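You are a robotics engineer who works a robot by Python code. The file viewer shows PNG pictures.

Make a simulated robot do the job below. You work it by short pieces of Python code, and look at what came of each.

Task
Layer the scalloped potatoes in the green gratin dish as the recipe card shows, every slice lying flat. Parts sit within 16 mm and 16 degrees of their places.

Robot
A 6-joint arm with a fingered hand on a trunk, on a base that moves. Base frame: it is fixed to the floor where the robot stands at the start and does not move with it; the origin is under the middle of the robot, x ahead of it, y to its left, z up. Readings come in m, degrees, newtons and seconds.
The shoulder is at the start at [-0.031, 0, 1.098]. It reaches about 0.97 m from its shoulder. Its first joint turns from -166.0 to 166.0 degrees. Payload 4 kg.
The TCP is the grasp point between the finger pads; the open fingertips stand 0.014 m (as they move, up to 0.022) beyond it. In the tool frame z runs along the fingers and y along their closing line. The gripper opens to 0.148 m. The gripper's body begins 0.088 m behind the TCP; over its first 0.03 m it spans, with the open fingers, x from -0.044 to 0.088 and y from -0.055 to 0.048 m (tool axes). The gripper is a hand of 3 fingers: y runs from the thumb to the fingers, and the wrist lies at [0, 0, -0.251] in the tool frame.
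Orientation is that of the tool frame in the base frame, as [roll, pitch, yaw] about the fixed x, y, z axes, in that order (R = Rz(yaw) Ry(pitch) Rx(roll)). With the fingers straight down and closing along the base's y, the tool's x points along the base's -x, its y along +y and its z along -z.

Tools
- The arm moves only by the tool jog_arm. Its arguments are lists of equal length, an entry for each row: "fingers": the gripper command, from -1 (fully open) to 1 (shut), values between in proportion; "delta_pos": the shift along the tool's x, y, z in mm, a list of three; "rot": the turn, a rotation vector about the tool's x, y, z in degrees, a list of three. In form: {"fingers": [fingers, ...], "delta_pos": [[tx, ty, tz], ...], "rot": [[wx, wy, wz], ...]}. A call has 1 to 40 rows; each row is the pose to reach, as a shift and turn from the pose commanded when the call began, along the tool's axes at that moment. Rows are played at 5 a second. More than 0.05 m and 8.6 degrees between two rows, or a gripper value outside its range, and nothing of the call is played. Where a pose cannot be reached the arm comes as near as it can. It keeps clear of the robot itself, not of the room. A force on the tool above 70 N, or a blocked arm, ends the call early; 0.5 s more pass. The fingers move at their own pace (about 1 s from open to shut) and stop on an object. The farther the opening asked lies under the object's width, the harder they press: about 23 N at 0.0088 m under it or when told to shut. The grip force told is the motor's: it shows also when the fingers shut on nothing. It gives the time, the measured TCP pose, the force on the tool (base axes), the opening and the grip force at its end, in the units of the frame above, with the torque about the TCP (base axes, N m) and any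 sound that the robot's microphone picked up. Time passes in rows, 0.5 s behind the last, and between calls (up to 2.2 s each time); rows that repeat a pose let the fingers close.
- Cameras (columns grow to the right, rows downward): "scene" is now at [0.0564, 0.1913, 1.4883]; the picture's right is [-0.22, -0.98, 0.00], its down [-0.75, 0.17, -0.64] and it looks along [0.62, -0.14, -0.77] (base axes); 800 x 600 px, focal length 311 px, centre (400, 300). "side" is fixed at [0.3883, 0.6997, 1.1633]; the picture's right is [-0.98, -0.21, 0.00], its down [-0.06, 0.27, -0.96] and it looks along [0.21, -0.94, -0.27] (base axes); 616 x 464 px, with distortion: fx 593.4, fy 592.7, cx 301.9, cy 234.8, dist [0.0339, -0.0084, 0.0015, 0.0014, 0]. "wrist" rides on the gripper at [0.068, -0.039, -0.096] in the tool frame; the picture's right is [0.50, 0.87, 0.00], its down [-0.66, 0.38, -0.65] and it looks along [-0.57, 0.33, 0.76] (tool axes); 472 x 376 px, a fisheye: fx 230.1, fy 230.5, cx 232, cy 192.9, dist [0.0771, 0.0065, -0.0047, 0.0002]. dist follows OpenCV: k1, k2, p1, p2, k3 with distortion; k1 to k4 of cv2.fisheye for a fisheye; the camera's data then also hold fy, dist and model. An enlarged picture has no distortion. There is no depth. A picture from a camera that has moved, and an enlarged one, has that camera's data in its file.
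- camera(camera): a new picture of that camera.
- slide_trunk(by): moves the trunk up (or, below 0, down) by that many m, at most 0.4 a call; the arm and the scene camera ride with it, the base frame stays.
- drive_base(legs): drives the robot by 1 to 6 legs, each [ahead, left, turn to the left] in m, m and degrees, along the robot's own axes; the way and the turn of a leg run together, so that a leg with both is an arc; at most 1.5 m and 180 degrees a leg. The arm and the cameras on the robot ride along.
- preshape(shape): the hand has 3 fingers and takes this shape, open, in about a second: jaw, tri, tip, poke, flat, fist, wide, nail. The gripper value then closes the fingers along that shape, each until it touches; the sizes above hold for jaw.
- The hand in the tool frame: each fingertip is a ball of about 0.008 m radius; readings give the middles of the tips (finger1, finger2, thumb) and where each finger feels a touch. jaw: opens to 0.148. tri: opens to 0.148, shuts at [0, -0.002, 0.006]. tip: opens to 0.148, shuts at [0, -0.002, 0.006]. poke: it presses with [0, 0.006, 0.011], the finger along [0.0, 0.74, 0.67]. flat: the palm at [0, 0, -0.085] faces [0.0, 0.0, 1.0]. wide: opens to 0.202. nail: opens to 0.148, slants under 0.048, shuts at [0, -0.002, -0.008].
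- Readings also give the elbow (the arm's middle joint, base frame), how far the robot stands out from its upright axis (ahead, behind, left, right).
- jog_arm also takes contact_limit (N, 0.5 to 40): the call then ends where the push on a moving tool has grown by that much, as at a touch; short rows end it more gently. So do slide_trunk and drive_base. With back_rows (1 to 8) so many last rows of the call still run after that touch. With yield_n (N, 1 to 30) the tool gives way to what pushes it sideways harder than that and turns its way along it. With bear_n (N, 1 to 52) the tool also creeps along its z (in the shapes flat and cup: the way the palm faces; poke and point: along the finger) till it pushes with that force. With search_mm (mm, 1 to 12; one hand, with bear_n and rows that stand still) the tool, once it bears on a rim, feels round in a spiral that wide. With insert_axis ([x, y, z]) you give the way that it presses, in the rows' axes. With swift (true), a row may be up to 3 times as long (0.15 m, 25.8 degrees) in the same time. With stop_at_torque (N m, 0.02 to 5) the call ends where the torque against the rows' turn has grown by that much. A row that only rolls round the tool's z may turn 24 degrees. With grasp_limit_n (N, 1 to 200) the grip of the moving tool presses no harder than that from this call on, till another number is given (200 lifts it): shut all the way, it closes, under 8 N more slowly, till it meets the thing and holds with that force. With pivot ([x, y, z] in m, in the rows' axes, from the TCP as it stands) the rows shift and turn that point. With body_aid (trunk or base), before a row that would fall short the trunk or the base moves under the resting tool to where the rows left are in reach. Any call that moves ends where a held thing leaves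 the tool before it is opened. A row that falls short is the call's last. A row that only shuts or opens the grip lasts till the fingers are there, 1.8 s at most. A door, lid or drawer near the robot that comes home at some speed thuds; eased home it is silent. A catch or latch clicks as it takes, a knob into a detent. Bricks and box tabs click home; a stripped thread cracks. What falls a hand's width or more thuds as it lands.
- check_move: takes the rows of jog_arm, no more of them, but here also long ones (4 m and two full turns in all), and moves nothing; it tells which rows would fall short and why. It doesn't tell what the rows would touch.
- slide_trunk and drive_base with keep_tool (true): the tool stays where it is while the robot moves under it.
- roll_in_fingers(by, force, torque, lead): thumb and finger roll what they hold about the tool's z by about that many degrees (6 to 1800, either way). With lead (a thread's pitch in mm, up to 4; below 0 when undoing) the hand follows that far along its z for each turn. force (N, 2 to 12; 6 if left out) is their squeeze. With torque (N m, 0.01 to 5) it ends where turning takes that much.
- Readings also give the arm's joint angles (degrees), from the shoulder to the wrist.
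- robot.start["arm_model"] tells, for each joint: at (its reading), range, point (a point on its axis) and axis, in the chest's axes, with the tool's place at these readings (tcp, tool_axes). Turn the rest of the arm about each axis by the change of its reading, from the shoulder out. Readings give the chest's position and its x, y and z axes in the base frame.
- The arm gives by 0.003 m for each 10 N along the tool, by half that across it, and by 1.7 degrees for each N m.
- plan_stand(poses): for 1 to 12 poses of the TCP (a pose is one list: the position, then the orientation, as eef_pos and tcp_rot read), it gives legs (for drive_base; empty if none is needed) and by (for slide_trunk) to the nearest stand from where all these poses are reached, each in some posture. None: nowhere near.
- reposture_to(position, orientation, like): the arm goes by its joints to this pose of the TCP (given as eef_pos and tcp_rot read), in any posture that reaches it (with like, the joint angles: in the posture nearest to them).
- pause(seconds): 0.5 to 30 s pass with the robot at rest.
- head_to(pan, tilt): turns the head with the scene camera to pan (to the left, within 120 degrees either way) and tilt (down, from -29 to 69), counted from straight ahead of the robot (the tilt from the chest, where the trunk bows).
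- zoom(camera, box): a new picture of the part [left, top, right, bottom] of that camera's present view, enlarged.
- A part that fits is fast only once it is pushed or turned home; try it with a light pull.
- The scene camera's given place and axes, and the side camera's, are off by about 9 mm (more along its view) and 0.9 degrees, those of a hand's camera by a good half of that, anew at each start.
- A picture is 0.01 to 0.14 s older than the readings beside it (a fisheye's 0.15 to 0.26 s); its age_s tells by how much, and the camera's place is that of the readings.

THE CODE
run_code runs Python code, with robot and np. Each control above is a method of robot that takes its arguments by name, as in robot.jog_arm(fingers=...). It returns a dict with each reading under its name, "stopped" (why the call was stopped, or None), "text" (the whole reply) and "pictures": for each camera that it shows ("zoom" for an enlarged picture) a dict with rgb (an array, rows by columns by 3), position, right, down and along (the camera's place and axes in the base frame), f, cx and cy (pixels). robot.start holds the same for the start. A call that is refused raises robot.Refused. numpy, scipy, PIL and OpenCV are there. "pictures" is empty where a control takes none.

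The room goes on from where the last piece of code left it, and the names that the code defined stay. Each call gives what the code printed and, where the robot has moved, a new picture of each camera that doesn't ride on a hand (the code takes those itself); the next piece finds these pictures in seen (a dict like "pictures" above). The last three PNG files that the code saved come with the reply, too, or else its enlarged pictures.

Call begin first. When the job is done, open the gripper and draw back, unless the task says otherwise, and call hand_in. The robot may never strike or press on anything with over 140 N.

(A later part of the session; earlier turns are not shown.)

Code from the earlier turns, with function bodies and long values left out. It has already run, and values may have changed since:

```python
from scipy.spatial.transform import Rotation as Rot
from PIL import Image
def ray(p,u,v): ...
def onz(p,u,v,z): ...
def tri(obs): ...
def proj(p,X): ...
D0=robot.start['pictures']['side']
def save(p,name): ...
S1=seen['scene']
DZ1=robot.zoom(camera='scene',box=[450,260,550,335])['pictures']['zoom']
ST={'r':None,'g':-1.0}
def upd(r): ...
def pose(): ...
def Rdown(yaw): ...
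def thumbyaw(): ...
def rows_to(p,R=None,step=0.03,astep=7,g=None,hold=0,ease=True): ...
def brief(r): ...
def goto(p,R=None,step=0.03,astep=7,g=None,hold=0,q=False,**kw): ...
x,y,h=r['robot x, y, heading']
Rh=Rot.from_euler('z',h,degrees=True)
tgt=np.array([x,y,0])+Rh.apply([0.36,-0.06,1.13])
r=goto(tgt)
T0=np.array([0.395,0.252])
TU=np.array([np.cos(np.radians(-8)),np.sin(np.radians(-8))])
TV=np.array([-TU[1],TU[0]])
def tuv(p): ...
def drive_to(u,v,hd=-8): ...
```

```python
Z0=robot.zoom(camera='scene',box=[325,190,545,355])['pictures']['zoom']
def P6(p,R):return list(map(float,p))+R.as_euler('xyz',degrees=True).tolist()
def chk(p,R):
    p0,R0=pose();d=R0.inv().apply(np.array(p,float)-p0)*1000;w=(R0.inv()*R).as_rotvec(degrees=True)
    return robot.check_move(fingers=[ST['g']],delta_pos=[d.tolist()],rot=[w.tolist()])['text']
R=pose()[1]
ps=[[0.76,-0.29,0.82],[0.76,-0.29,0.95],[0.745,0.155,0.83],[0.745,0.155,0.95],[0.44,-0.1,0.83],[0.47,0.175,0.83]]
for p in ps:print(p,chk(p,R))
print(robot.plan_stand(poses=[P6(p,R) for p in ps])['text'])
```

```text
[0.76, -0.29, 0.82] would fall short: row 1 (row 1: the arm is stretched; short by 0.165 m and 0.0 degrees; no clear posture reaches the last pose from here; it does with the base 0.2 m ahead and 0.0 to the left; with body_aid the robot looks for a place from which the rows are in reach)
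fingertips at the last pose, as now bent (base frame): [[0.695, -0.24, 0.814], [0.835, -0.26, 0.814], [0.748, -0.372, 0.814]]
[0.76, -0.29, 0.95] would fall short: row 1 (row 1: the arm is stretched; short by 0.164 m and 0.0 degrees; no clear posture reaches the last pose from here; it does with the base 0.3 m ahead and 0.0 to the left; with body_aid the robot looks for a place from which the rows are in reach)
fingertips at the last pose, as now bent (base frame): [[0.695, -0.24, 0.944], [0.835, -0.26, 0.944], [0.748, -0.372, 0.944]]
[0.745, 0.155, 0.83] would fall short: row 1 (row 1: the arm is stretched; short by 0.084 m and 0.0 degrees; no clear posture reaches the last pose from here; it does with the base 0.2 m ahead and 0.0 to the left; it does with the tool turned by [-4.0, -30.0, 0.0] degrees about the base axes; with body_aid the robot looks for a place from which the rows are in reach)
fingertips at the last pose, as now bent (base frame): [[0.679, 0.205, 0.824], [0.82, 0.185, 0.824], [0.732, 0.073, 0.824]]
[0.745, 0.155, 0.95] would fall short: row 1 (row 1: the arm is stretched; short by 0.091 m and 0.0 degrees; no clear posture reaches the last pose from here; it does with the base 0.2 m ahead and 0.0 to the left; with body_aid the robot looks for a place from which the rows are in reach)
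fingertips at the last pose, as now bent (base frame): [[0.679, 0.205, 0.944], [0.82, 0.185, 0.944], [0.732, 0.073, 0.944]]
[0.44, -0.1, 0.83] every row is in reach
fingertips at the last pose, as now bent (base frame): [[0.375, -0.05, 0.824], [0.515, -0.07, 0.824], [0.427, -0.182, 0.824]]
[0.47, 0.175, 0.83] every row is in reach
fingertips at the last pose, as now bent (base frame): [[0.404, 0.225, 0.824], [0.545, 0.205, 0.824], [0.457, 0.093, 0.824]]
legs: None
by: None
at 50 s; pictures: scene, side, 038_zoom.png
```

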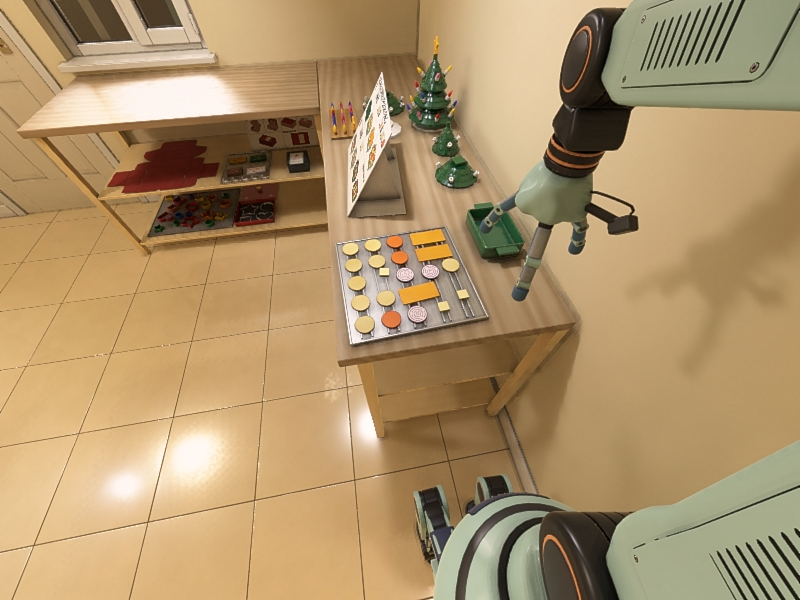

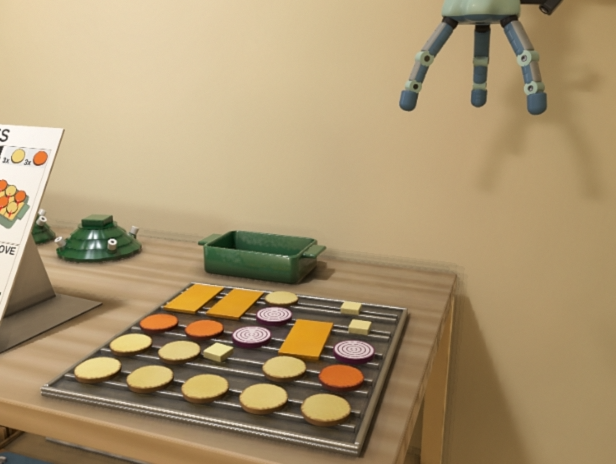

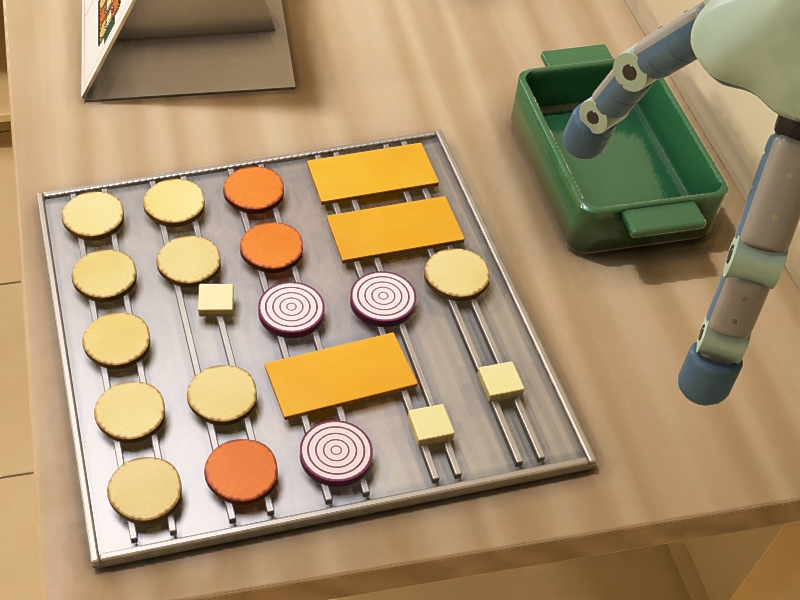

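```python
for by in [-0.1,-0.08,0.18,0.06,-0.06]:
    r=upd(robot.slide_trunk(by=by));print(by,r['chest position'],r['chest axes'][2],r['stands out'],r['eef_pos'],r['trunk travel left (down, up)'],r['stopped'])
    if by==-0.08:
        save(robot.camera(camera='scene')['pictures']['scene'],'a.png')
# dish handle outer corners
for n,a,b in [('far handle, left',(542,51),(139,262)),('far handle, right',(606,44),(138,184)),('near handle left',(629,230),(658,303)),('near handle right',(706,220),(635,224))]:
    X,e=tri([(Z0,*a),(DZ1,*b)]);print(n,X,e,tuv(X))
```

```text
-0.1 [-0.0724, 0.0386, 1.0067] [0.1942, -0.0281, 0.9806] [0.443, 0.316, 0.345, 0.26] [0.3429, -0.081, 1.0307] [-0.15, 0.167] None
-0.08 [-0.0604, 0.0377, 0.9247] [0.2257, -0.0327, 0.9736] [0.443, 0.316, 0.345, 0.26] [0.3426, -0.0824, 0.9497] [-0.07, 0.247] None
0.18 [-0.0662, 0.0382, 1.0999] [0.1532, -0.0221, 0.9879] [0.442, 0.294, 0.346, 0.26] [0.341, -0.0829, 1.1302] [-0.25, 0.067] None
0.06 [-0.0459, 0.0338, 1.1636] [0.0798, -0.0116, 0.9967] [0.441, 0.26, 0.345, 0.26] [0.3393, -0.0832, 1.1877] [-0.31, 0.007] None
-0.06 [-0.0649, 0.037, 1.1031] [0.1531, -0.0221, 0.988] [0.443, 0.292, 0.345, 0.26] [0.343, -0.083, 1.13] [-0.25, 0.067] None
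far handle, left [ 0.7765 -0.261   0.8433] [0.0049503715201501125, 0.004950371520150119] [ 0.4492 -0.455 ]
far handle, right [ 0.7676 -0.3194  0.8443] [0.0038345473524096893, 0.003834547352409997] [ 0.4485 -0.514 ]
near handle left [ 0.5566 -0.2253  0.8495] [0.004838438747585643, 0.004838438747585731] [ 0.2265 -0.4502]
near handle right [ 0.5475 -0.2862  0.8491] [0.005349464945979371, 0.005349464945979312] [ 0.2259 -0.5117]
at 59 s; pictures: scene, side, a.png
```

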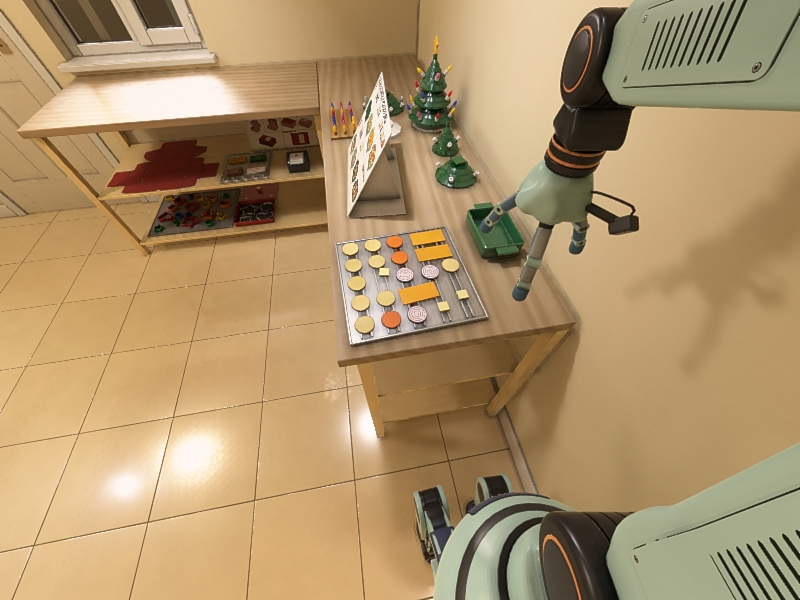

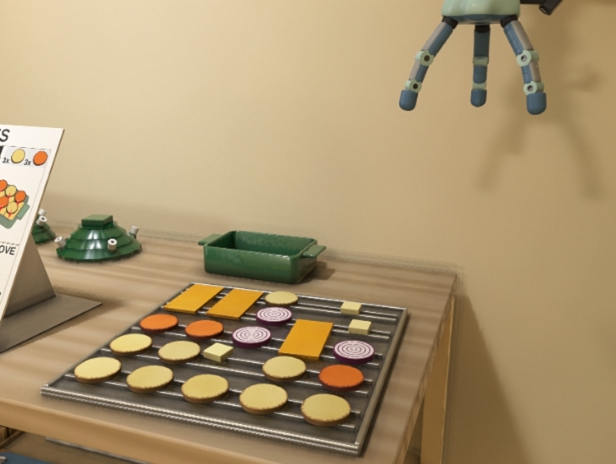

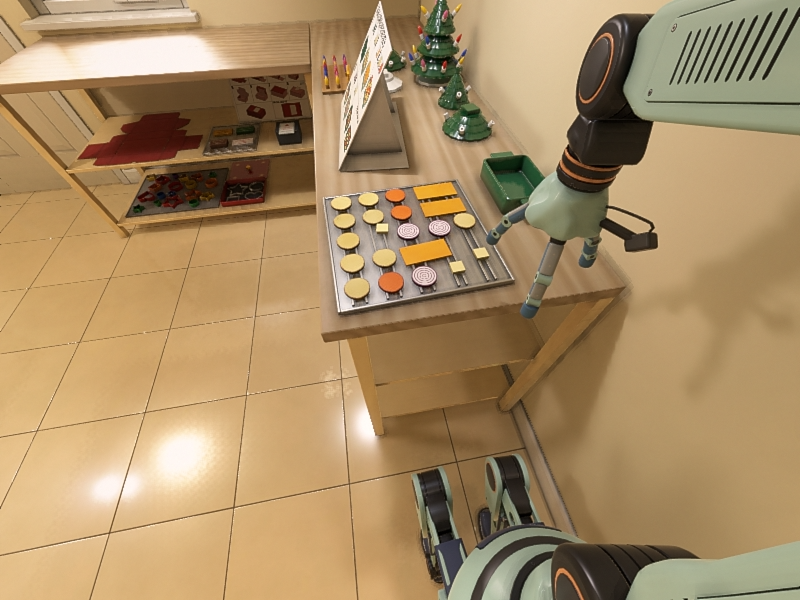

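```python
def W(u,v,z):return np.array([*(T0+u*TU+v*TV),z])
R=pose()[1]
for uv in [(0.39,-0.51),(0.39,-0.48),(0.37,-0.5),(0.34,-0.51),(0.29,-0.51),(0.36,-0.05)]:
    for z in (0.83,0.9):
        r=robot.plan_stand(poses=[P6(W(*uv,z),R)]);print(uv,z,r['text'].replace('\n',' '))
```

```text
(0.39, -0.51) 0.83 legs: None by: None
(0.39, -0.51) 0.9 legs: None by: None
(0.39, -0.48) 0.83 legs: None by: None
(0.39, -0.48) 0.9 legs: None by: None
(0.37, -0.5) 0.83 legs: None by: None
(0.37, -0.5) 0.9 legs: None by: None
(0.34, -0.51) 0.83 legs: [[0.075, 0.0, 0.0], [0.0, 0.0, 60.0]] by: 0.0
(0.34, -0.51) 0.9 legs: [[0.075, 0.0, 0.0], [0.0, 0.0, 60.0]] by: 0.0
(0.29, -0.51) 0.83 legs: [[0.075, 0.0, 0.0]] by: 0.0
(0.29, -0.51) 0.9 legs: [[0.075, 0.0, 0.0]] by: 0.0
(0.36, -0.05) 0.83 legs: [[0.3, 0.525, 0.0]] by: 0.0
(0.36, -0.05) 0.9 legs: [[0.3, 0.525, 0.0]] by: 0.0
at 59 s; pictures: scene, side
```

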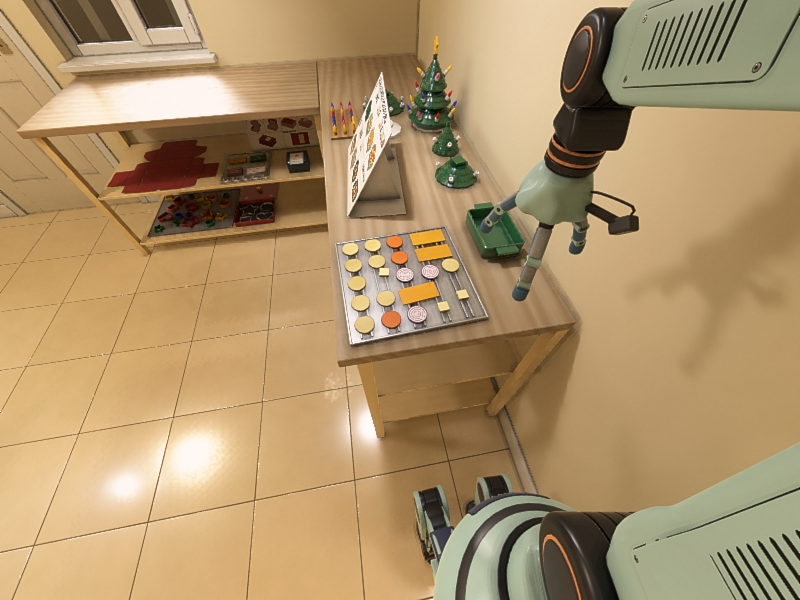

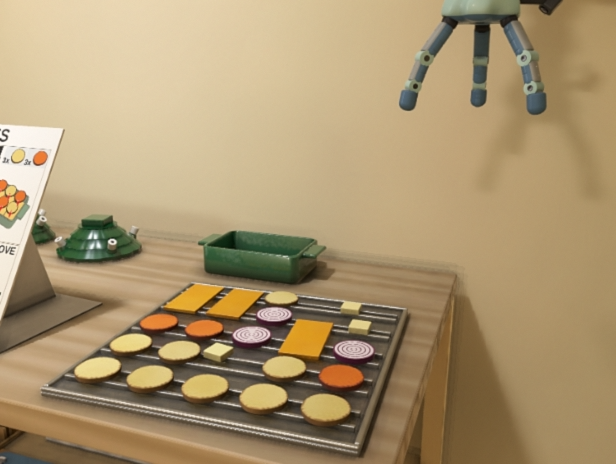

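```python
S2=seen['scene']
for n,a,b in [('tab corner',(338,361),(661,442)),('leg foot',(378,437),(549,538)),('upper shelf',(377,395),(581,488)),('lower shelf',(381,423),(549,527)),('tab corner R',(574,321),(581,288))]:
    X,e=tri([(S2,*a),(S1,*b)]);print(n,X,np.round(e,3),tuv(X))
for n,a,z in [('wall base',(518,470),0),('wall base',(505,425),0),('leg R',(493,416),0)]:
    print(n,tuv(onz(S2,*a,z)))
x,y,h=ST['r']['robot x, y, heading'];Rh=Rot.from_euler('z',h,degrees=True)
for t in ([0.17,-0.1,1.15],[0.2,-0.1,1.15],[0.17,-0.13,1.25]):
    print(t,chk(np.array([x,y,0])+Rh.apply(t),pose()[1]))
r=robot.zoom(camera='scene',box=[340,340,600,535])
```

```text
tab corner [0.4039 0.2646 0.8019] [0.005 0.005] [0.0071 0.0137]
leg foot [ 0.3948  0.2221 -0.0646] [0.006 0.006] [ 0.004  -0.0297]
upper shelf [0.4259 0.1982 0.4005] [0.017 0.017] [ 0.0381 -0.049 ]
lower shelf [0.4226 0.2023 0.0322] [0.015 0.015] [ 0.0342 -0.0454]
tab corner R [ 0.3241 -0.3306  0.8105] [0.002 0.002] [ 0.0109 -0.5868]
wall base [-0.2393 -0.5989]
wall base [-0.0581 -0.6115]
leg R [-0.0107 -0.5715]
[0.17, -0.1, 1.15] every row is in reach
fingertips at the last pose, as now bent (base frame): [[0.084, -0.044, 1.144], [0.225, -0.065, 1.144], [0.137, -0.176, 1.144]]
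[0.2, -0.1, 1.15] every row is in reach
fingertips at the last pose, as now bent (base frame): [[0.114, -0.049, 1.144], [0.254, -0.069, 1.144], [0.166, -0.18, 1.144]]
[0.17, -0.13, 1.25] would fall short: row 1 (row 1: the arm would meet the robot's body; short by 0.024 m and 0.0 degrees; the last pose is in reach with the trunk moved by 0.05 m; with body_aid the robot looks for a place from which the rows are in reach)
fingertips at the last pose, as now bent (base frame): [[0.08, -0.074, 1.244], [0.221, -0.094, 1.244], [0.133, -0.206, 1.244]]
at 59 s; pictures: scene, side, 070_zoom.png
```

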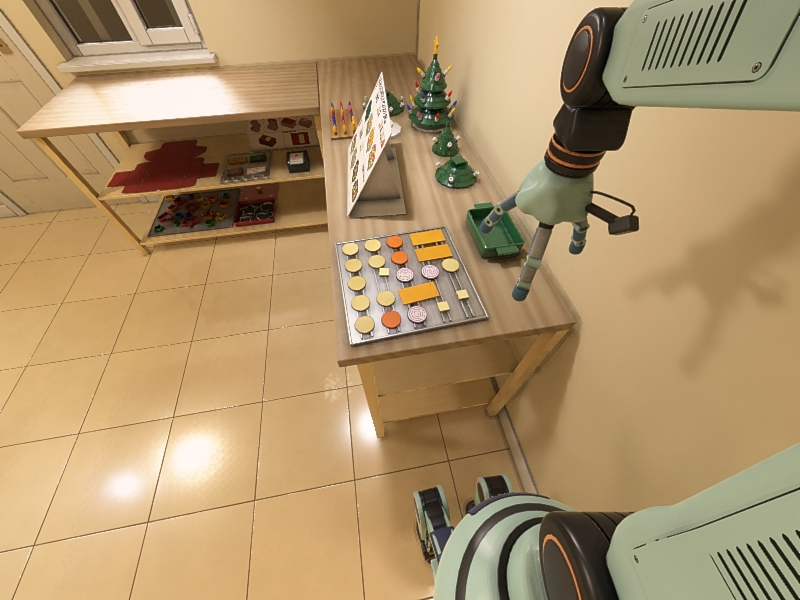

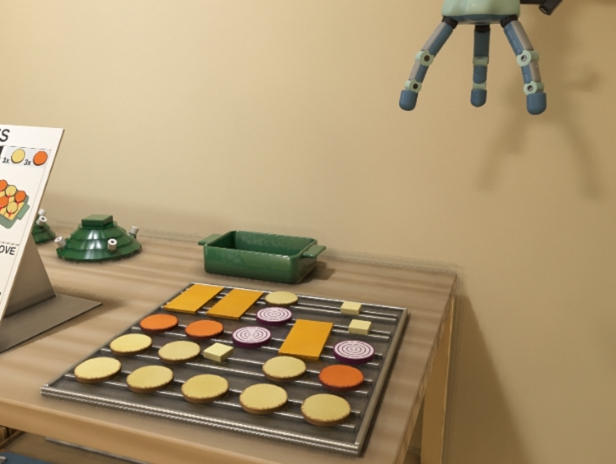

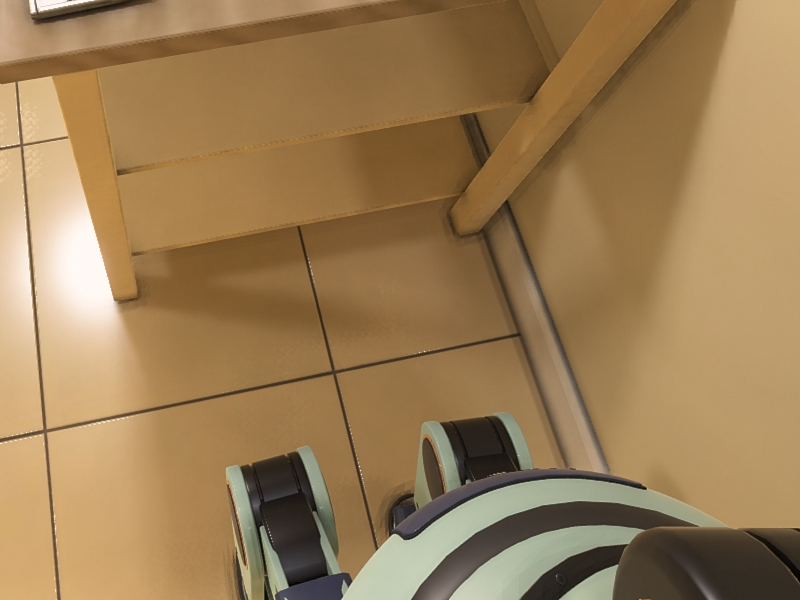

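```python
r=goto(np.array([x,y,0])+Rh.apply([0.19,-0.1,1.15]),g=0.3);print(r['stands out'],r['fingertips'],r['trunk travel left (down, up)'])
r=goto(np.array([x,y,0])+Rh.apply([0.40,-0.0,1.10]),g=0.3);print(r['stands out'])
def plan(uv,z=0.83):
    r=robot.plan_stand(poses=[P6(W(*uv,z),pose()[1])]);print(uv,z,r['text'].replace('\n',' '))
for u in (-0.345,-0.325,-0.305):
    drive_to(u,-0.29);print(ST['r']['clock'])
    for uv in [(0.33,-0.51),(0.36,-0.51),(0.39,-0.51)]:plan(uv)
```

```text
t 60.5 pos [0.1679, -0.0969, 1.1502] rot [179.9, 0.3, 171.8] F [0.5, 1.0, 0.2] w 0.0625 gf 1.5 stop None
[0.26, 0.293, 0.346, 0.26] [[0.0314, 0.0186, 0.006], [-0.0308, 0.0175, 0.007], [-0.0007, -0.0428, 0.0059]] [-0.25, 0.067]
t 62.7 pos [0.392, -0.0297, 1.098] rot [-180.0, 0.0, 171.9] F [0.2, 0.2, 0.6] w 0.0512 gf 0.1 stop None
[0.468, 0.293, 0.345, 0.26]
[0.0148, 0.0141, -8.0] [-0.3434 -0.2885] None
64.0
(0.33, -0.51) 0.83 legs: [[0.075, 0.0, 0.0]] by: 0.0
(0.36, -0.51) 0.83 legs: [[0.075, 0.0, 0.0], [0.0, 0.0, 60.0]] by: 0.0
(0.39, -0.51) 0.83 legs: None by: None
[0.0295, 0.0106, -8.3] [-0.3283 -0.2899] None
65.1
(0.33, -0.51) 0.83 legs: [[0.075, 0.0, 0.0]] by: 0.0
(0.36, -0.51) 0.83 legs: [[0.075, 0.0, 0.0]] by: 0.0
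(0.39, -0.51) 0.83 legs: [[0.075, 0.0, 0.0], [0.0, 0.0, 60.0]] by: 0.0
[0.0539, 0.0074, -8.0] [-0.3037 -0.2897] None
66.3
(0.33, -0.51) 0.83 legs: [[0.075, 0.0, 0.0]] by: 0.0
(0.36, -0.51) 0.83 legs: [[0.075, 0.0, 0.0]] by: 0.0
(0.39, -0.51) 0.83 legs: [[0.075, 0.0, 0.0], [0.0, 0.0, 15.0]] by: 0.0
at 66 s; pictures: scene, side
```

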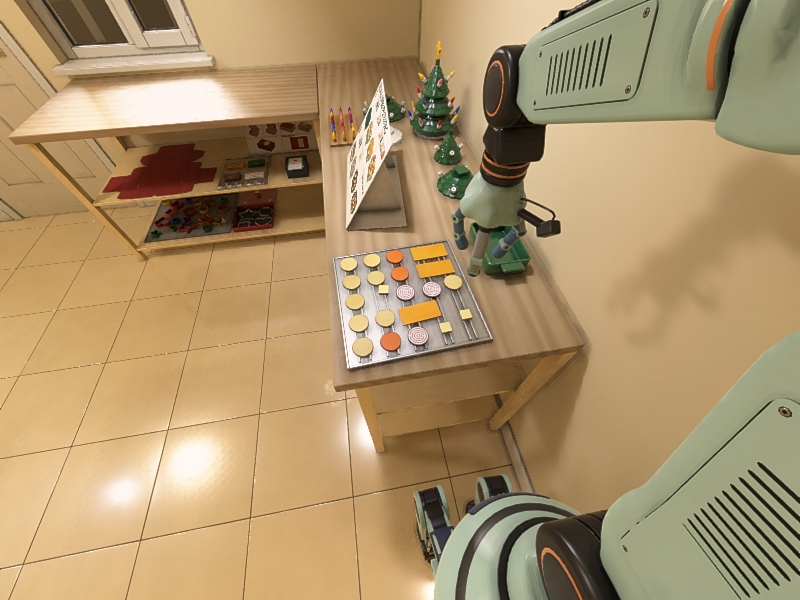

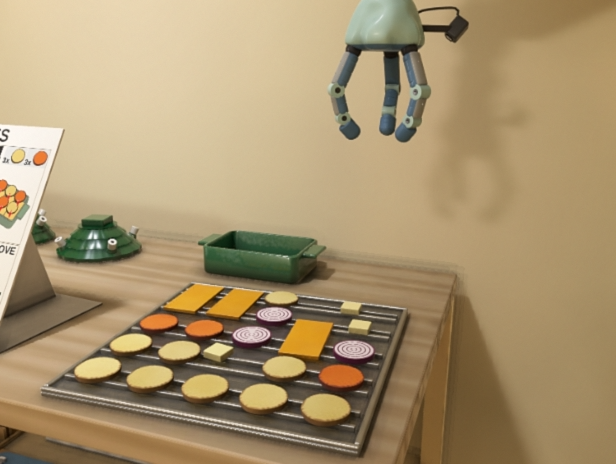

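```python
r=upd(robot.slide_trunk(by=0.055))
drive_to(-0.26,-0.305);drive_to(-0.237,-0.305)
print(ST['r']['text'])
for uv in [(0.39,-0.51),(0.41,-0.52),(0.36,-0.05)]:
    for z in (0.82,0.92):print(uv,z,chk(W(*uv,z),pose()[1]).split('\n')[0])
```

```text
[0.0962, -0.0135, -8.0] [-0.2589 -0.3045] None
[0.114, -0.0168, -8.0] [-0.2409 -0.3053] None
clock: 70.5
eef_pos: [0.5122, -0.0726, 1.1524]
tcp_rot: [179.9, 0.3, 172.0]
contact_force: [0.3, -0.2, -0.7]
wrist_torque: [0.02, -0.04, 0.04]
width: 0.0512
grip_force: 0.1
shape: jaw
fingertips: [[0.0291, 0.0162, 0.006], [-0.029, 0.0169, 0.0058], [0.0001, -0.0347, 0.0059]]
joint angles: [0.2, 2.4, 0.0, 109.1, 0.0, 63.1, -90.2]
elbow: [0.191, -0.0229, 1.5221]
trunk travel left (down, up): [-0.305, 0.012]
robot x, y, heading: [0.114, -0.0168, -8.0]
stands out: [0.467, 0.26, 0.345, 0.26]
chest position: [0.0727, -0.0091, 1.1615]
chest axes: [[0.9864, -0.138, -0.0893], [0.1385, 0.9904, 0.0], [0.0884, -0.0124, 0.996]]
head pan, tilt: [-10.0, 55.0]
(0.39, -0.51) 0.82 every row is in reach
(0.39, -0.51) 0.92 every row is in reach
(0.41, -0.52) 0.82 every row is in reach
(0.41, -0.52) 0.92 every row is in reach
(0.36, -0.05) 0.82 every row is in reach
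(0.36, -0.05) 0.92 every row is in reach
at 70 s; pictures: scene, side
```

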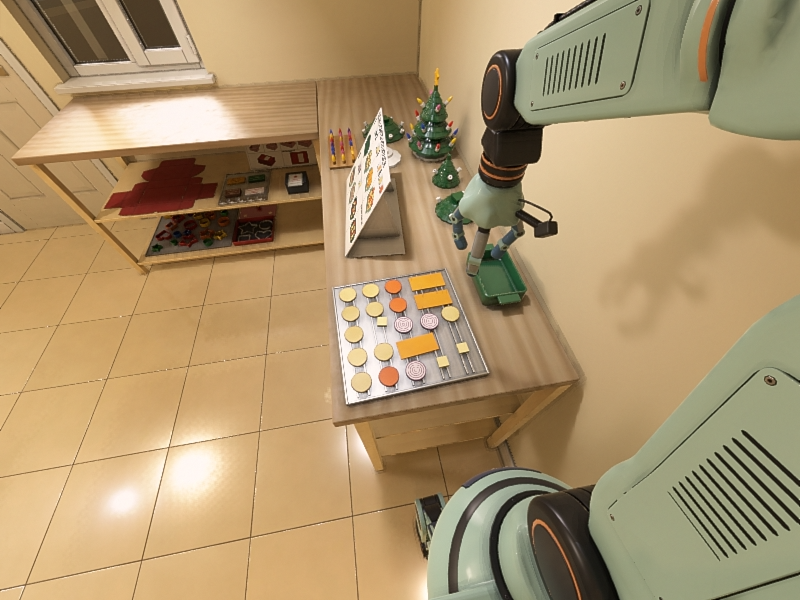

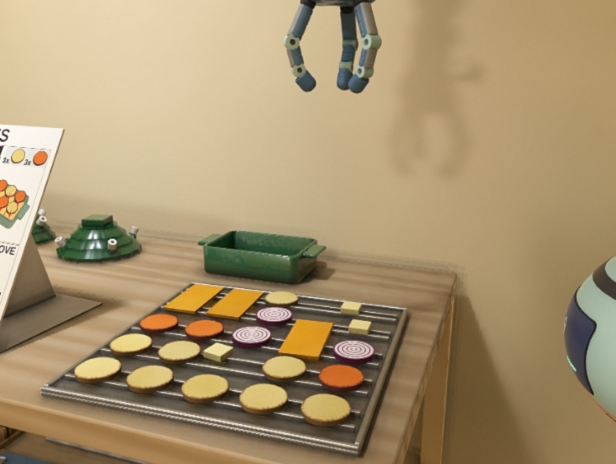

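```python
r=goto([0.52,0.12,1.02],Rdown(-166.5),g=0.3)
r=goto([0.52,0.12,1.02],Rdown(-166.5),g=0.3)
def zoomat(cam,X,half,P=None):
    if P is None:P=robot.camera(camera=cam)['pictures'][cam]
    c=proj(P,X)[0];H,Wd=P['rgb'].shape[:2];hh=half*H/Wd
    box=[c[0]-half,c[1]-hh,c[0]+half,c[1]+hh]
    sx=max(0,-box[0])-max(0,box[2]-Wd);sy=max(0,-box[1])-max(0,box[3]-H)
    box=[int(round(box[0]+sx)),int(round(box[1]+sy)),int(round(box[2]+sx)),int(round(box[3]+sy))]
    return robot.zoom(camera=cam,box=box)['pictures']['zoom']
def grip(g,n=4,**kw):
    ST['g']=g
    return upd(robot.jog_arm(fingers=[float(g)]*n,delta_pos=[[0,0,0]]*n,rot=[[0,0,0]]*n,**kw))
ims=[];PROF={}
for sh in ['jaw','tip','nail']:
    upd(robot.preshape(shape=sh))
    row=[]
    for g in (0.3,0.65):
        r=grip(g,6);print(sh,g,r['width'],r['fingertips'])
        z=zoomat('side',pose()[0]+[0,0,0.04],110,D0);PROF[sh,g]=(z,pose());row.append(z['rgb'])
    ims.append(np.concatenate(row,1))
Image.fromarray(np.concatenate(ims,0).astype(np.uint8)).save('a.png')
```

```text
t 72.9 pos [0.5187, 0.1193, 1.0193] rot [-179.9, 0.0, 103.3] F [-0.3, -0.7, 0.5] w 0.0512 gf 0.0 stop None
t 73.2 pos [0.5208, 0.12, 1.0196] rot [-179.9, 0.1, 103.4] F [0.0, 0.6, -0.4] w 0.0512 gf 0.0 stop None
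jaw 0.3 0.0515 [[0.0297, 0.0169, 0.0057], [-0.0292, 0.0168, 0.0066], [0.0001, -0.0341, 0.0066]]
jaw 0.65 0.0252 [[0.0175, 0.0108, 0.006], [-0.0178, 0.0101, 0.0058], [0.0, -0.0205, 0.0057]]
tip 0.3 0.0526 [[0.0292, 0.0169, 0.0057], [-0.0292, 0.018, 0.006], [-0.0003, -0.0343, 0.0063]]
tip 0.65 0.0254 [[0.0186, 0.0101, 0.0058], [-0.0188, 0.0099, 0.0061], [0.0003, -0.0211, 0.0063]]
nail 0.3 0.0512 [[0.0291, 0.0172, -0.006], [-0.0292, 0.0174, -0.0063], [0.0002, -0.033, -0.0061]]
nail 0.65 0.0248 [[0.0185, 0.0101, -0.008], [-0.018, 0.0098, -0.0089], [-0.0007, -0.0215, -0.0078]]
at 91 s; pictures: scene, side, a.png
```

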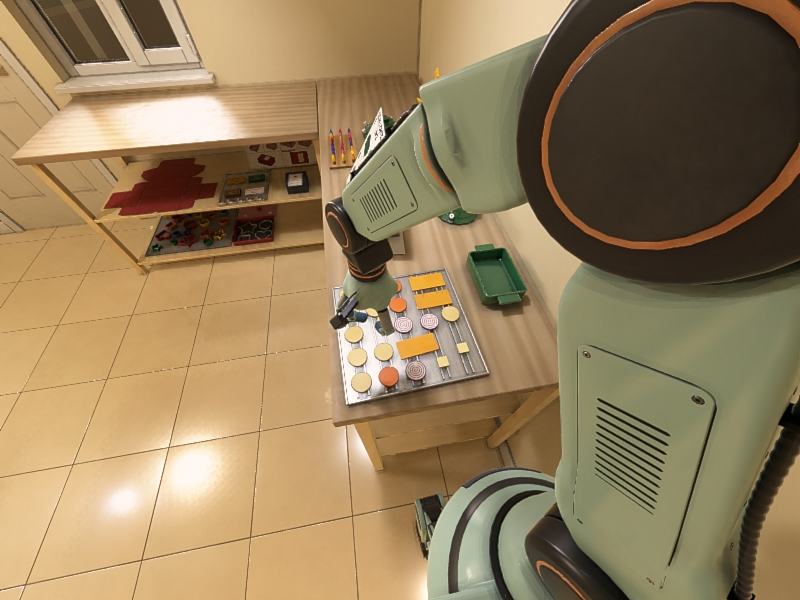

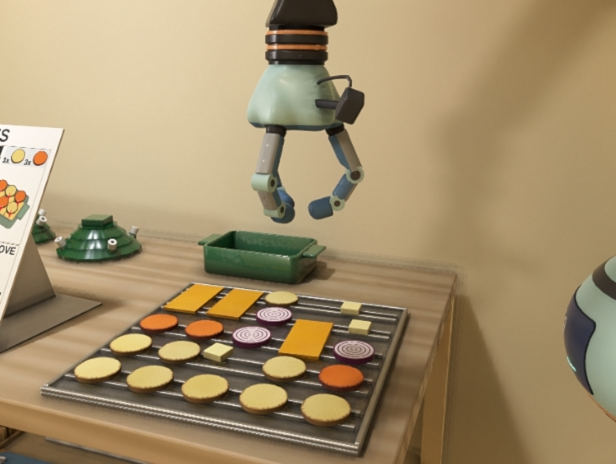

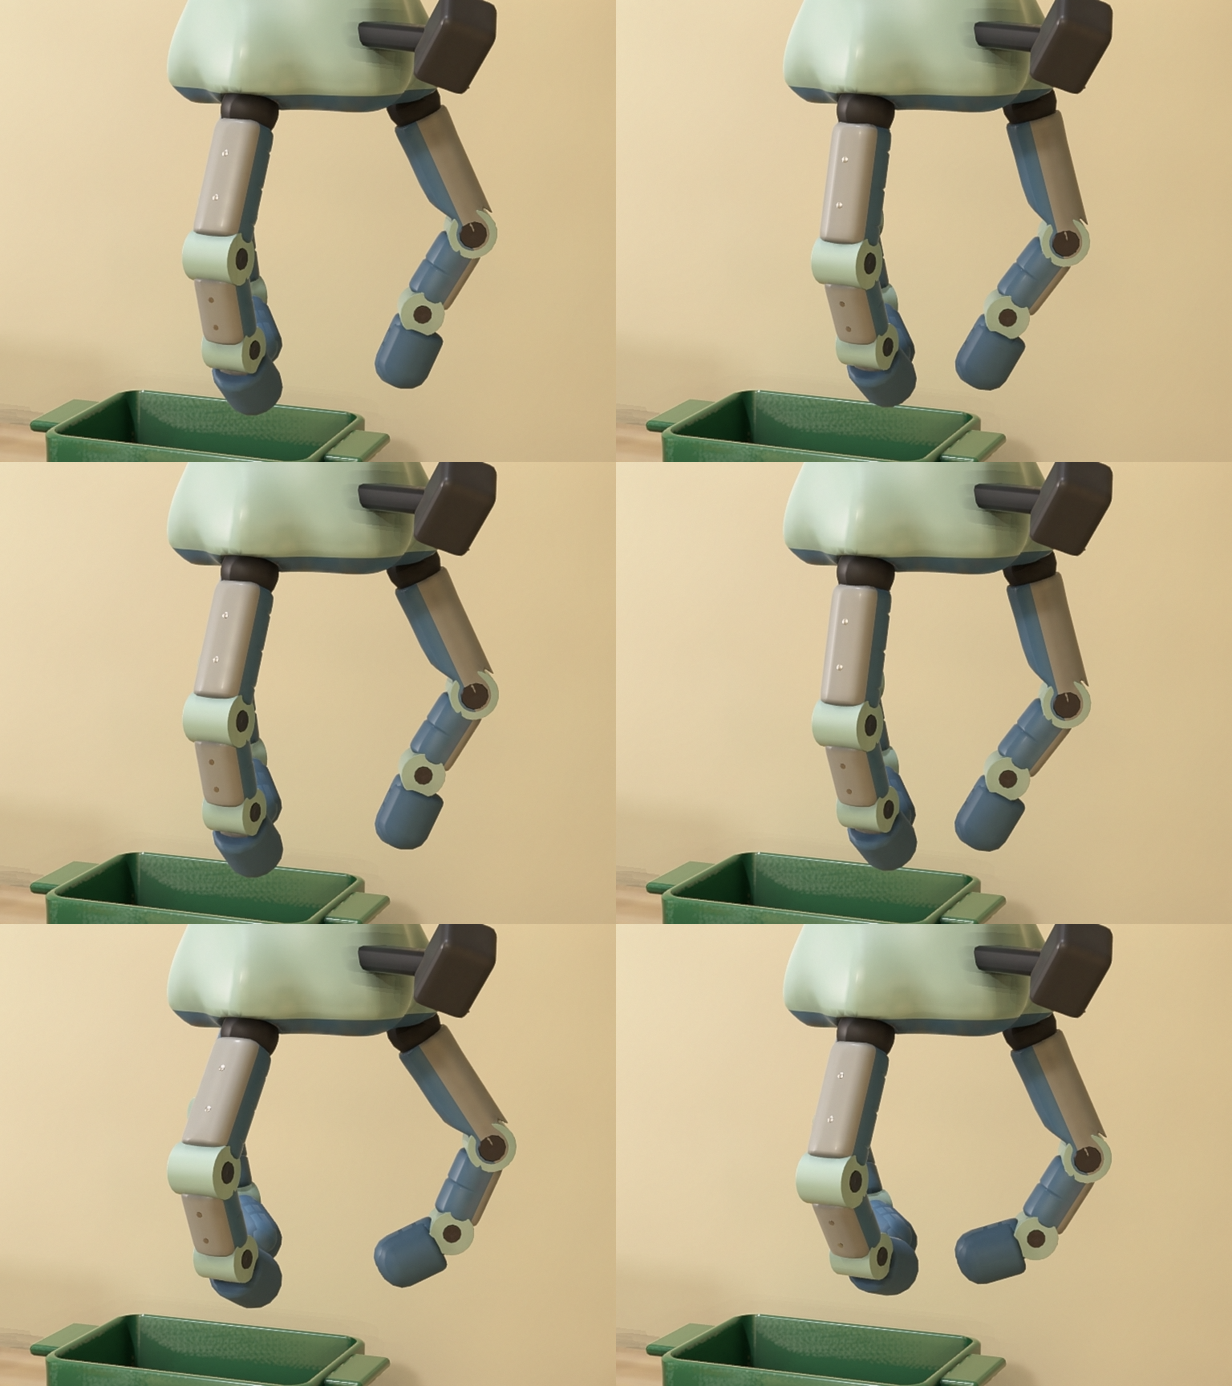

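```python
upd(robot.preshape(shape='jaw'));ST['g']=-1
def wrist(box=None):
    if box is None:p=robot.camera(camera='wrist')['pictures']['wrist']
    else:p=robot.zoom(camera='wrist',box=box)['pictures']['zoom']
    p=dict(p);p['tcp']=pose();return p
def settle(p,R=None,n=2,**kw):
    r=goto(p,R,q=True,**kw)
    for i in range(n):
        if np.linalg.norm(pose()[0]-p)<0.0007:break
        r=goto(p,R,q=True)
    return r
def still():
    return upd(robot.pause(seconds=0.5))
def Ry(a):return Rdown(a-8)   # thumb direction in the table frame
WP=[]
for (u,v,z,a) in [(0.17,-0.2,0.97,-180),(0.2,-0.2,0.97,-60),(0.2,-0.2,0.97,-300)]:
    if a==-300:goto(W(u,v,z),Ry(-180),q=True)
    goto(W(u,v,z),Ry(a));still();WP.append(wrist());print(ST['r']['joint angles'])
for i,p in enumerate(WP):Image.fromarray(p['rgb']).resize((944,752),Image.LANCZOS).save('abc'[i]+'.png')
```

```text
t 93.2 pos [0.5349, 0.0302, 0.9709] rot [-179.9, -0.1, 82.1] F [-0.3, -0.3, -0.6] w 0.1473 gf 0.0 stop None
[-14.2, 21.2, 0.0, 117.4, -2.2, 36.5, 15.8]
t 97.6 pos [0.5658, 0.026, 0.971] rot [179.8, 0.3, -157.8] F [0.3, 0.1, -0.2] w 0.1473 gf 0.0 stop None
[-13.0, 24.5, 0.0, 111.4, -1.5, 39.0, -105.8]
t 105.9 pos [0.5651, 0.0241, 0.9703] rot [-179.6, 0.0, -37.8] F [0.6, 0.0, 0.7] w 0.1473 gf 0.1 stop None
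[-12.8, 24.3, 0.0, 111.7, -1.4, 38.8, 133.6]
at 106 s; pictures: scene, side, a.png, b.png, c.png
```

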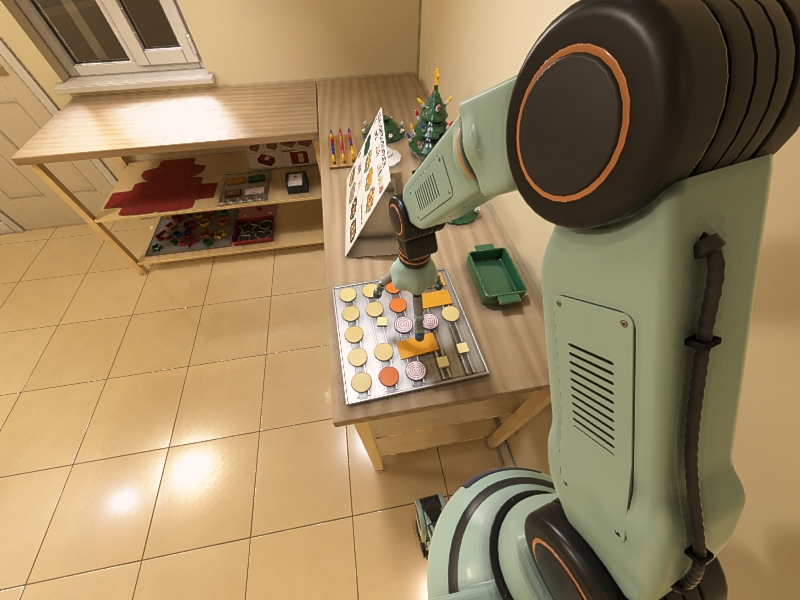

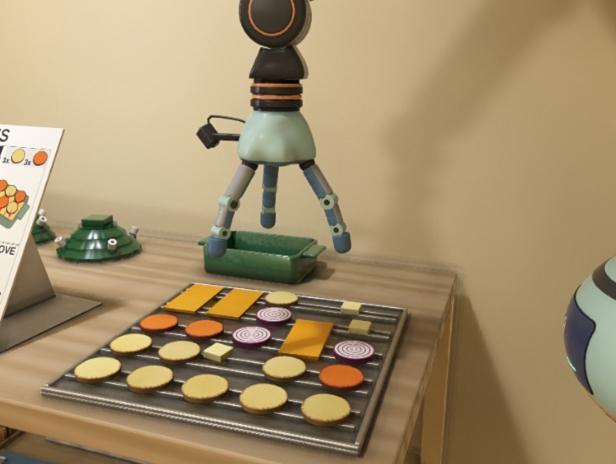

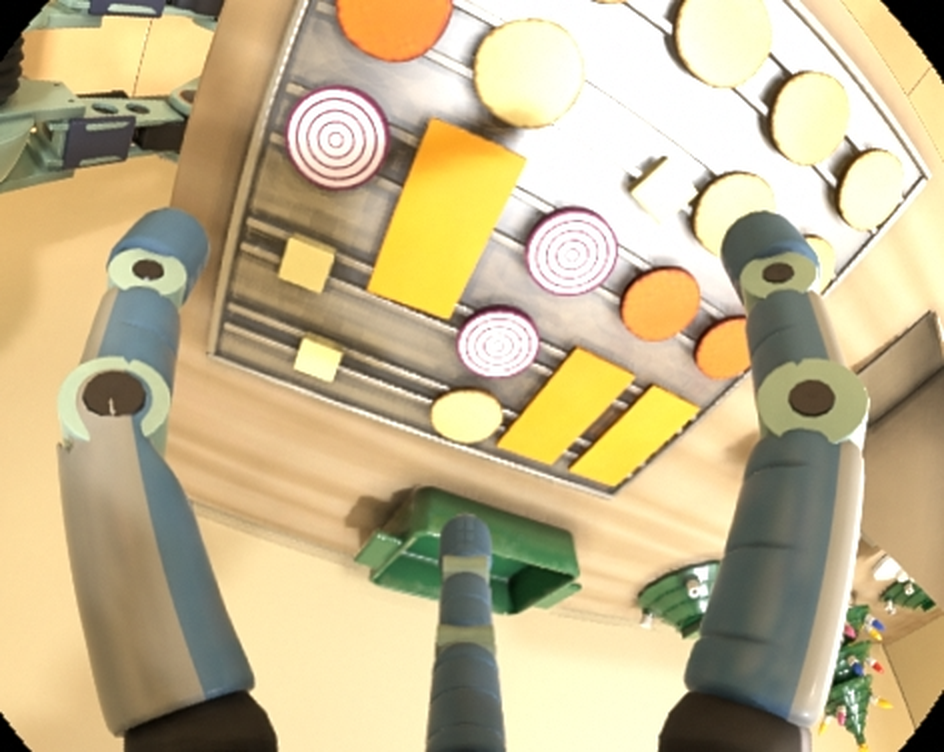

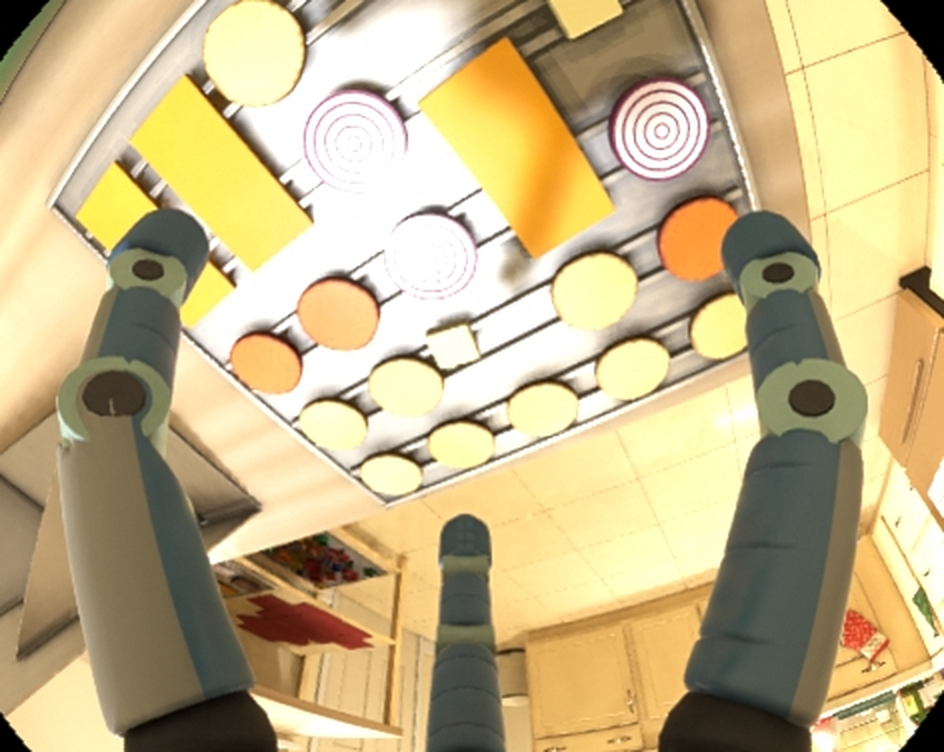

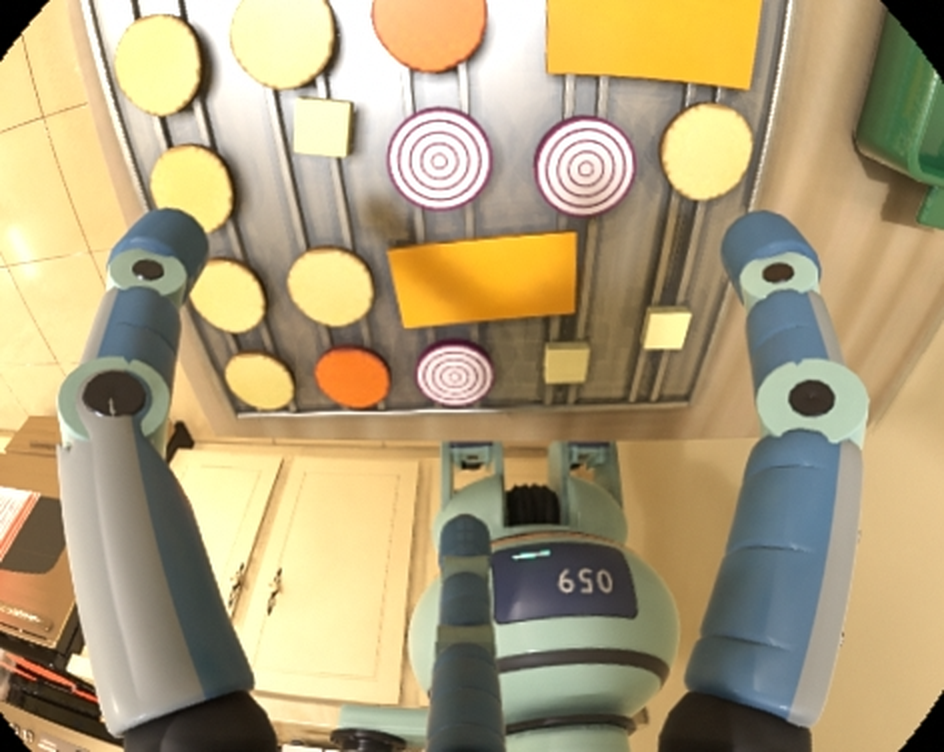

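```python
from scipy.optimize import least_squares
obs={0:{'O1':(336,140),'O2':(573,255),'O3':(497,345),'C1nl':(433,118),'C1fl':(526,160),'C1fr':(450,319),'C1nr':(367,289),'C2nl':(578,347),'C2fl':(635,374),'C2fr':(553,465),'C2nr':(497,445),'C3nl':(651,384),'C3fl':(699,408),'C3fr':(615,486),'C3nr':(570,467)},
1:{'O1':(661,131),'O2':(430,257),'O3':(354,146),'C1nr':(506,37),'C1nl':(614,210),'C1fl':(534,257),'C1fr':(419,104),'C2nr':(188,74),'C2nl':(314,227),'C2fl':(250,271),'C2fr':(131,142),'C3nr':(117,161),'C3nl':(235,286),'C3fl':(190,325),'C3fr':(77,215)},
2:{'O1':(454,377),'O2':(439,161),'O3':(586,169),'C1fl':(389,249),'C1fr':(577,233),'C1nr':(574,313),'C1nl':(405,327),'C2nl':(547,73),'C2nr':(750,89)}}
OBS=[(i,k,((a+.5)/2-.5,(b+.5)/2-.5)) for i in obs for k,(a,b) in obs[i].items()]
def corr(p,c):
    # c: rotvec(3, rad) and shift (3) in the tool frame
    q=dict(p);Rt=p['tcp'][1];dR=Rt*Rot.from_rotvec(c[:3])*Rt.inv()
    for k in('right','down','along'):q[k]=dR.apply(np.array(p[k]))
    q['position']=np.array(p['position'])+Rt.apply(c[3:6]);return q
def BA(OBS,WP,c0=np.zeros(6)):
    names=sorted({k for _,k,_ in OBS})
    X0=np.array([tri([(WP[i],*uv) for i,kk,uv in OBS if kk==k])[0] for k in names])
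    n=len(WP)
    def f(x):
        c=x[:6];e=x[6:6+6*n].reshape(n,6);X=x[6+6*n:].reshape(-1,3);Q=[corr(p,c+e[i]) for i,p in enumerate(WP)]
        res=[(proj(Q[i],X[names.index(k)])[0]-uv)/0.4 for i,k,uv in OBS]
        return np.concatenate(res+[c[:3]/0.012,c[3:]/0.005,(e[:,:3]/0.002).ravel(),(e[:,3:]/0.0005).ravel()])
    s=least_squares(f,np.concatenate([c0,np.zeros(6*n),X0.ravel()]),loss='soft_l1',x_scale=0.001)
    print('rms px',np.sqrt(np.mean(s.fun[:2*len(OBS)]**2))*0.4,'rot deg',np.degrees(s.x[:3]),'shift mm',s.x[3:6]*1000)
    print(np.round(np.degrees(s.x[6:6+6*n].reshape(n,6)[:,:3]),2),np.round(s.x[6:6+6*n].reshape(n,6)[:,3:]*1000,1))
    return s.x[:6],dict(zip(names,s.x[6+6*n:].reshape(-1,3)))
CW,PTS=BA(OBS,WP)
for k,X in PTS.items():print(k,X,tuv(X))
for c in ('C1','C2','C3'):print(c,np.linalg.norm(PTS[c+'nl']-PTS[c+'nr']),np.linalg.norm(PTS[c+'fl']-PTS[c+'fr']),np.linalg.norm(PTS[c+'nl']-PTS[c+'fl']),np.linalg.norm(PTS[c+'nr']-PTS[c+'fr']))
```

```text
rms px 0.34540096156614136 rot deg [ 0.177   0.1656 -0.0545] shift mm [ 2.6355 -1.4434 -0.0388]
[[-0.09  0.01  0.08]
 [ 0.06  0.03 -0.01]
 [ 0.02 -0.04 -0.06]] [[ 0.1  0.1 -0.3]
 [ 0.1 -0.1 -0.1]
 [-0.1 -0.   0.4]]
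C1fl [0.5511 0.0681 0.835 ] [ 0.1802 -0.1604]
C1fr [ 0.5492 -0.0321  0.8376] [ 0.1922 -0.2598]
C1nl [0.5014 0.0697 0.8363] [ 0.1308 -0.1657]
C1nr [ 0.4987 -0.0311  0.8364] [ 0.1421 -0.266 ]
C2fl [ 0.6852 -0.028   0.8308] [ 0.3263 -0.2368]
C2fr [ 0.6717 -0.1256  0.8382] [ 0.3265 -0.3354]
C2nl [ 0.6306 -0.0205  0.839 ] [ 0.2712 -0.2371]
C2nr [ 0.6217 -0.1222  0.8365] [ 0.2766 -0.339 ]
C3fl [ 0.7495 -0.0334  0.8337] [ 0.3908 -0.2333]
C3fr [ 0.739  -0.1333  0.8363] [ 0.3943 -0.3337]
C3nl [ 0.698  -0.0286  0.8349] [ 0.3391 -0.2357]
C3nr [ 0.6913 -0.129   0.8322] [ 0.3464 -0.3361]
O1 [0.4615 0.0453 0.8397] [ 0.0946 -0.1955]
O2 [0.5954 0.0331 0.8396] [ 0.2289 -0.1888]
O3 [ 0.584  -0.0368  0.8402] [ 0.2273 -0.2597]
C1 0.1009310521994289 0.10024887274885537 0.049729132906553 0.050531296701000025
C2 0.10210284456598434 0.09881052271862303 0.05569717799896471 0.05008197964727084
C3 0.10074146174997518 0.10045824942991066 0.05174827812127689 0.04808104082073359
at 106 s; pictures: none, as the robot has not moved
```

```python
DP=[]
for (u,v,z,a) in [(0.29,-0.46,0.94,-300),(0.33,-0.47,0.94,-210),(0.36,-0.46,0.94,-120)]:
    goto(W(u,v,z),Ry(a),g=-0.6);still();DP.append(wrist());print(ST['r']['joint angles'])
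for i,p in enumerate(DP):Image.fromarray(p['rgb']).resize((944,752),Image.LANCZOS).save('abc'[i]+'.png')
```

```text
t 109.0 pos [0.6156, -0.2446, 0.9425] rot [180.0, 0.0, -38.1] F [-0.5, -0.3, 0.0] w 0.1165 gf 0.3 stop None
[16.3, 38.7, 0.0, 89.9, 1.9, 46.5, 102.6]
t 112.4 pos [0.6564, -0.2584, 0.9386] rot [-180.0, 0.3, 51.9] F [-0.6, 0.2, 1.0] w 0.1165 gf 0.0 stop None
[15.9, 44.6, 0.0, 78.3, 1.4, 52.1, 13.6]
t 115.8 pos [0.6886, -0.254, 0.9392] rot [-179.9, 0.0, 141.9] F [0.2, -0.6, 0.6] w 0.1165 gf 0.0 stop None
[14.4, 48.6, 0.0, 70.0, 1.4, 56.3, -74.9]
at 116 s; pictures: scene, side, a.png, b.png, c.png
```

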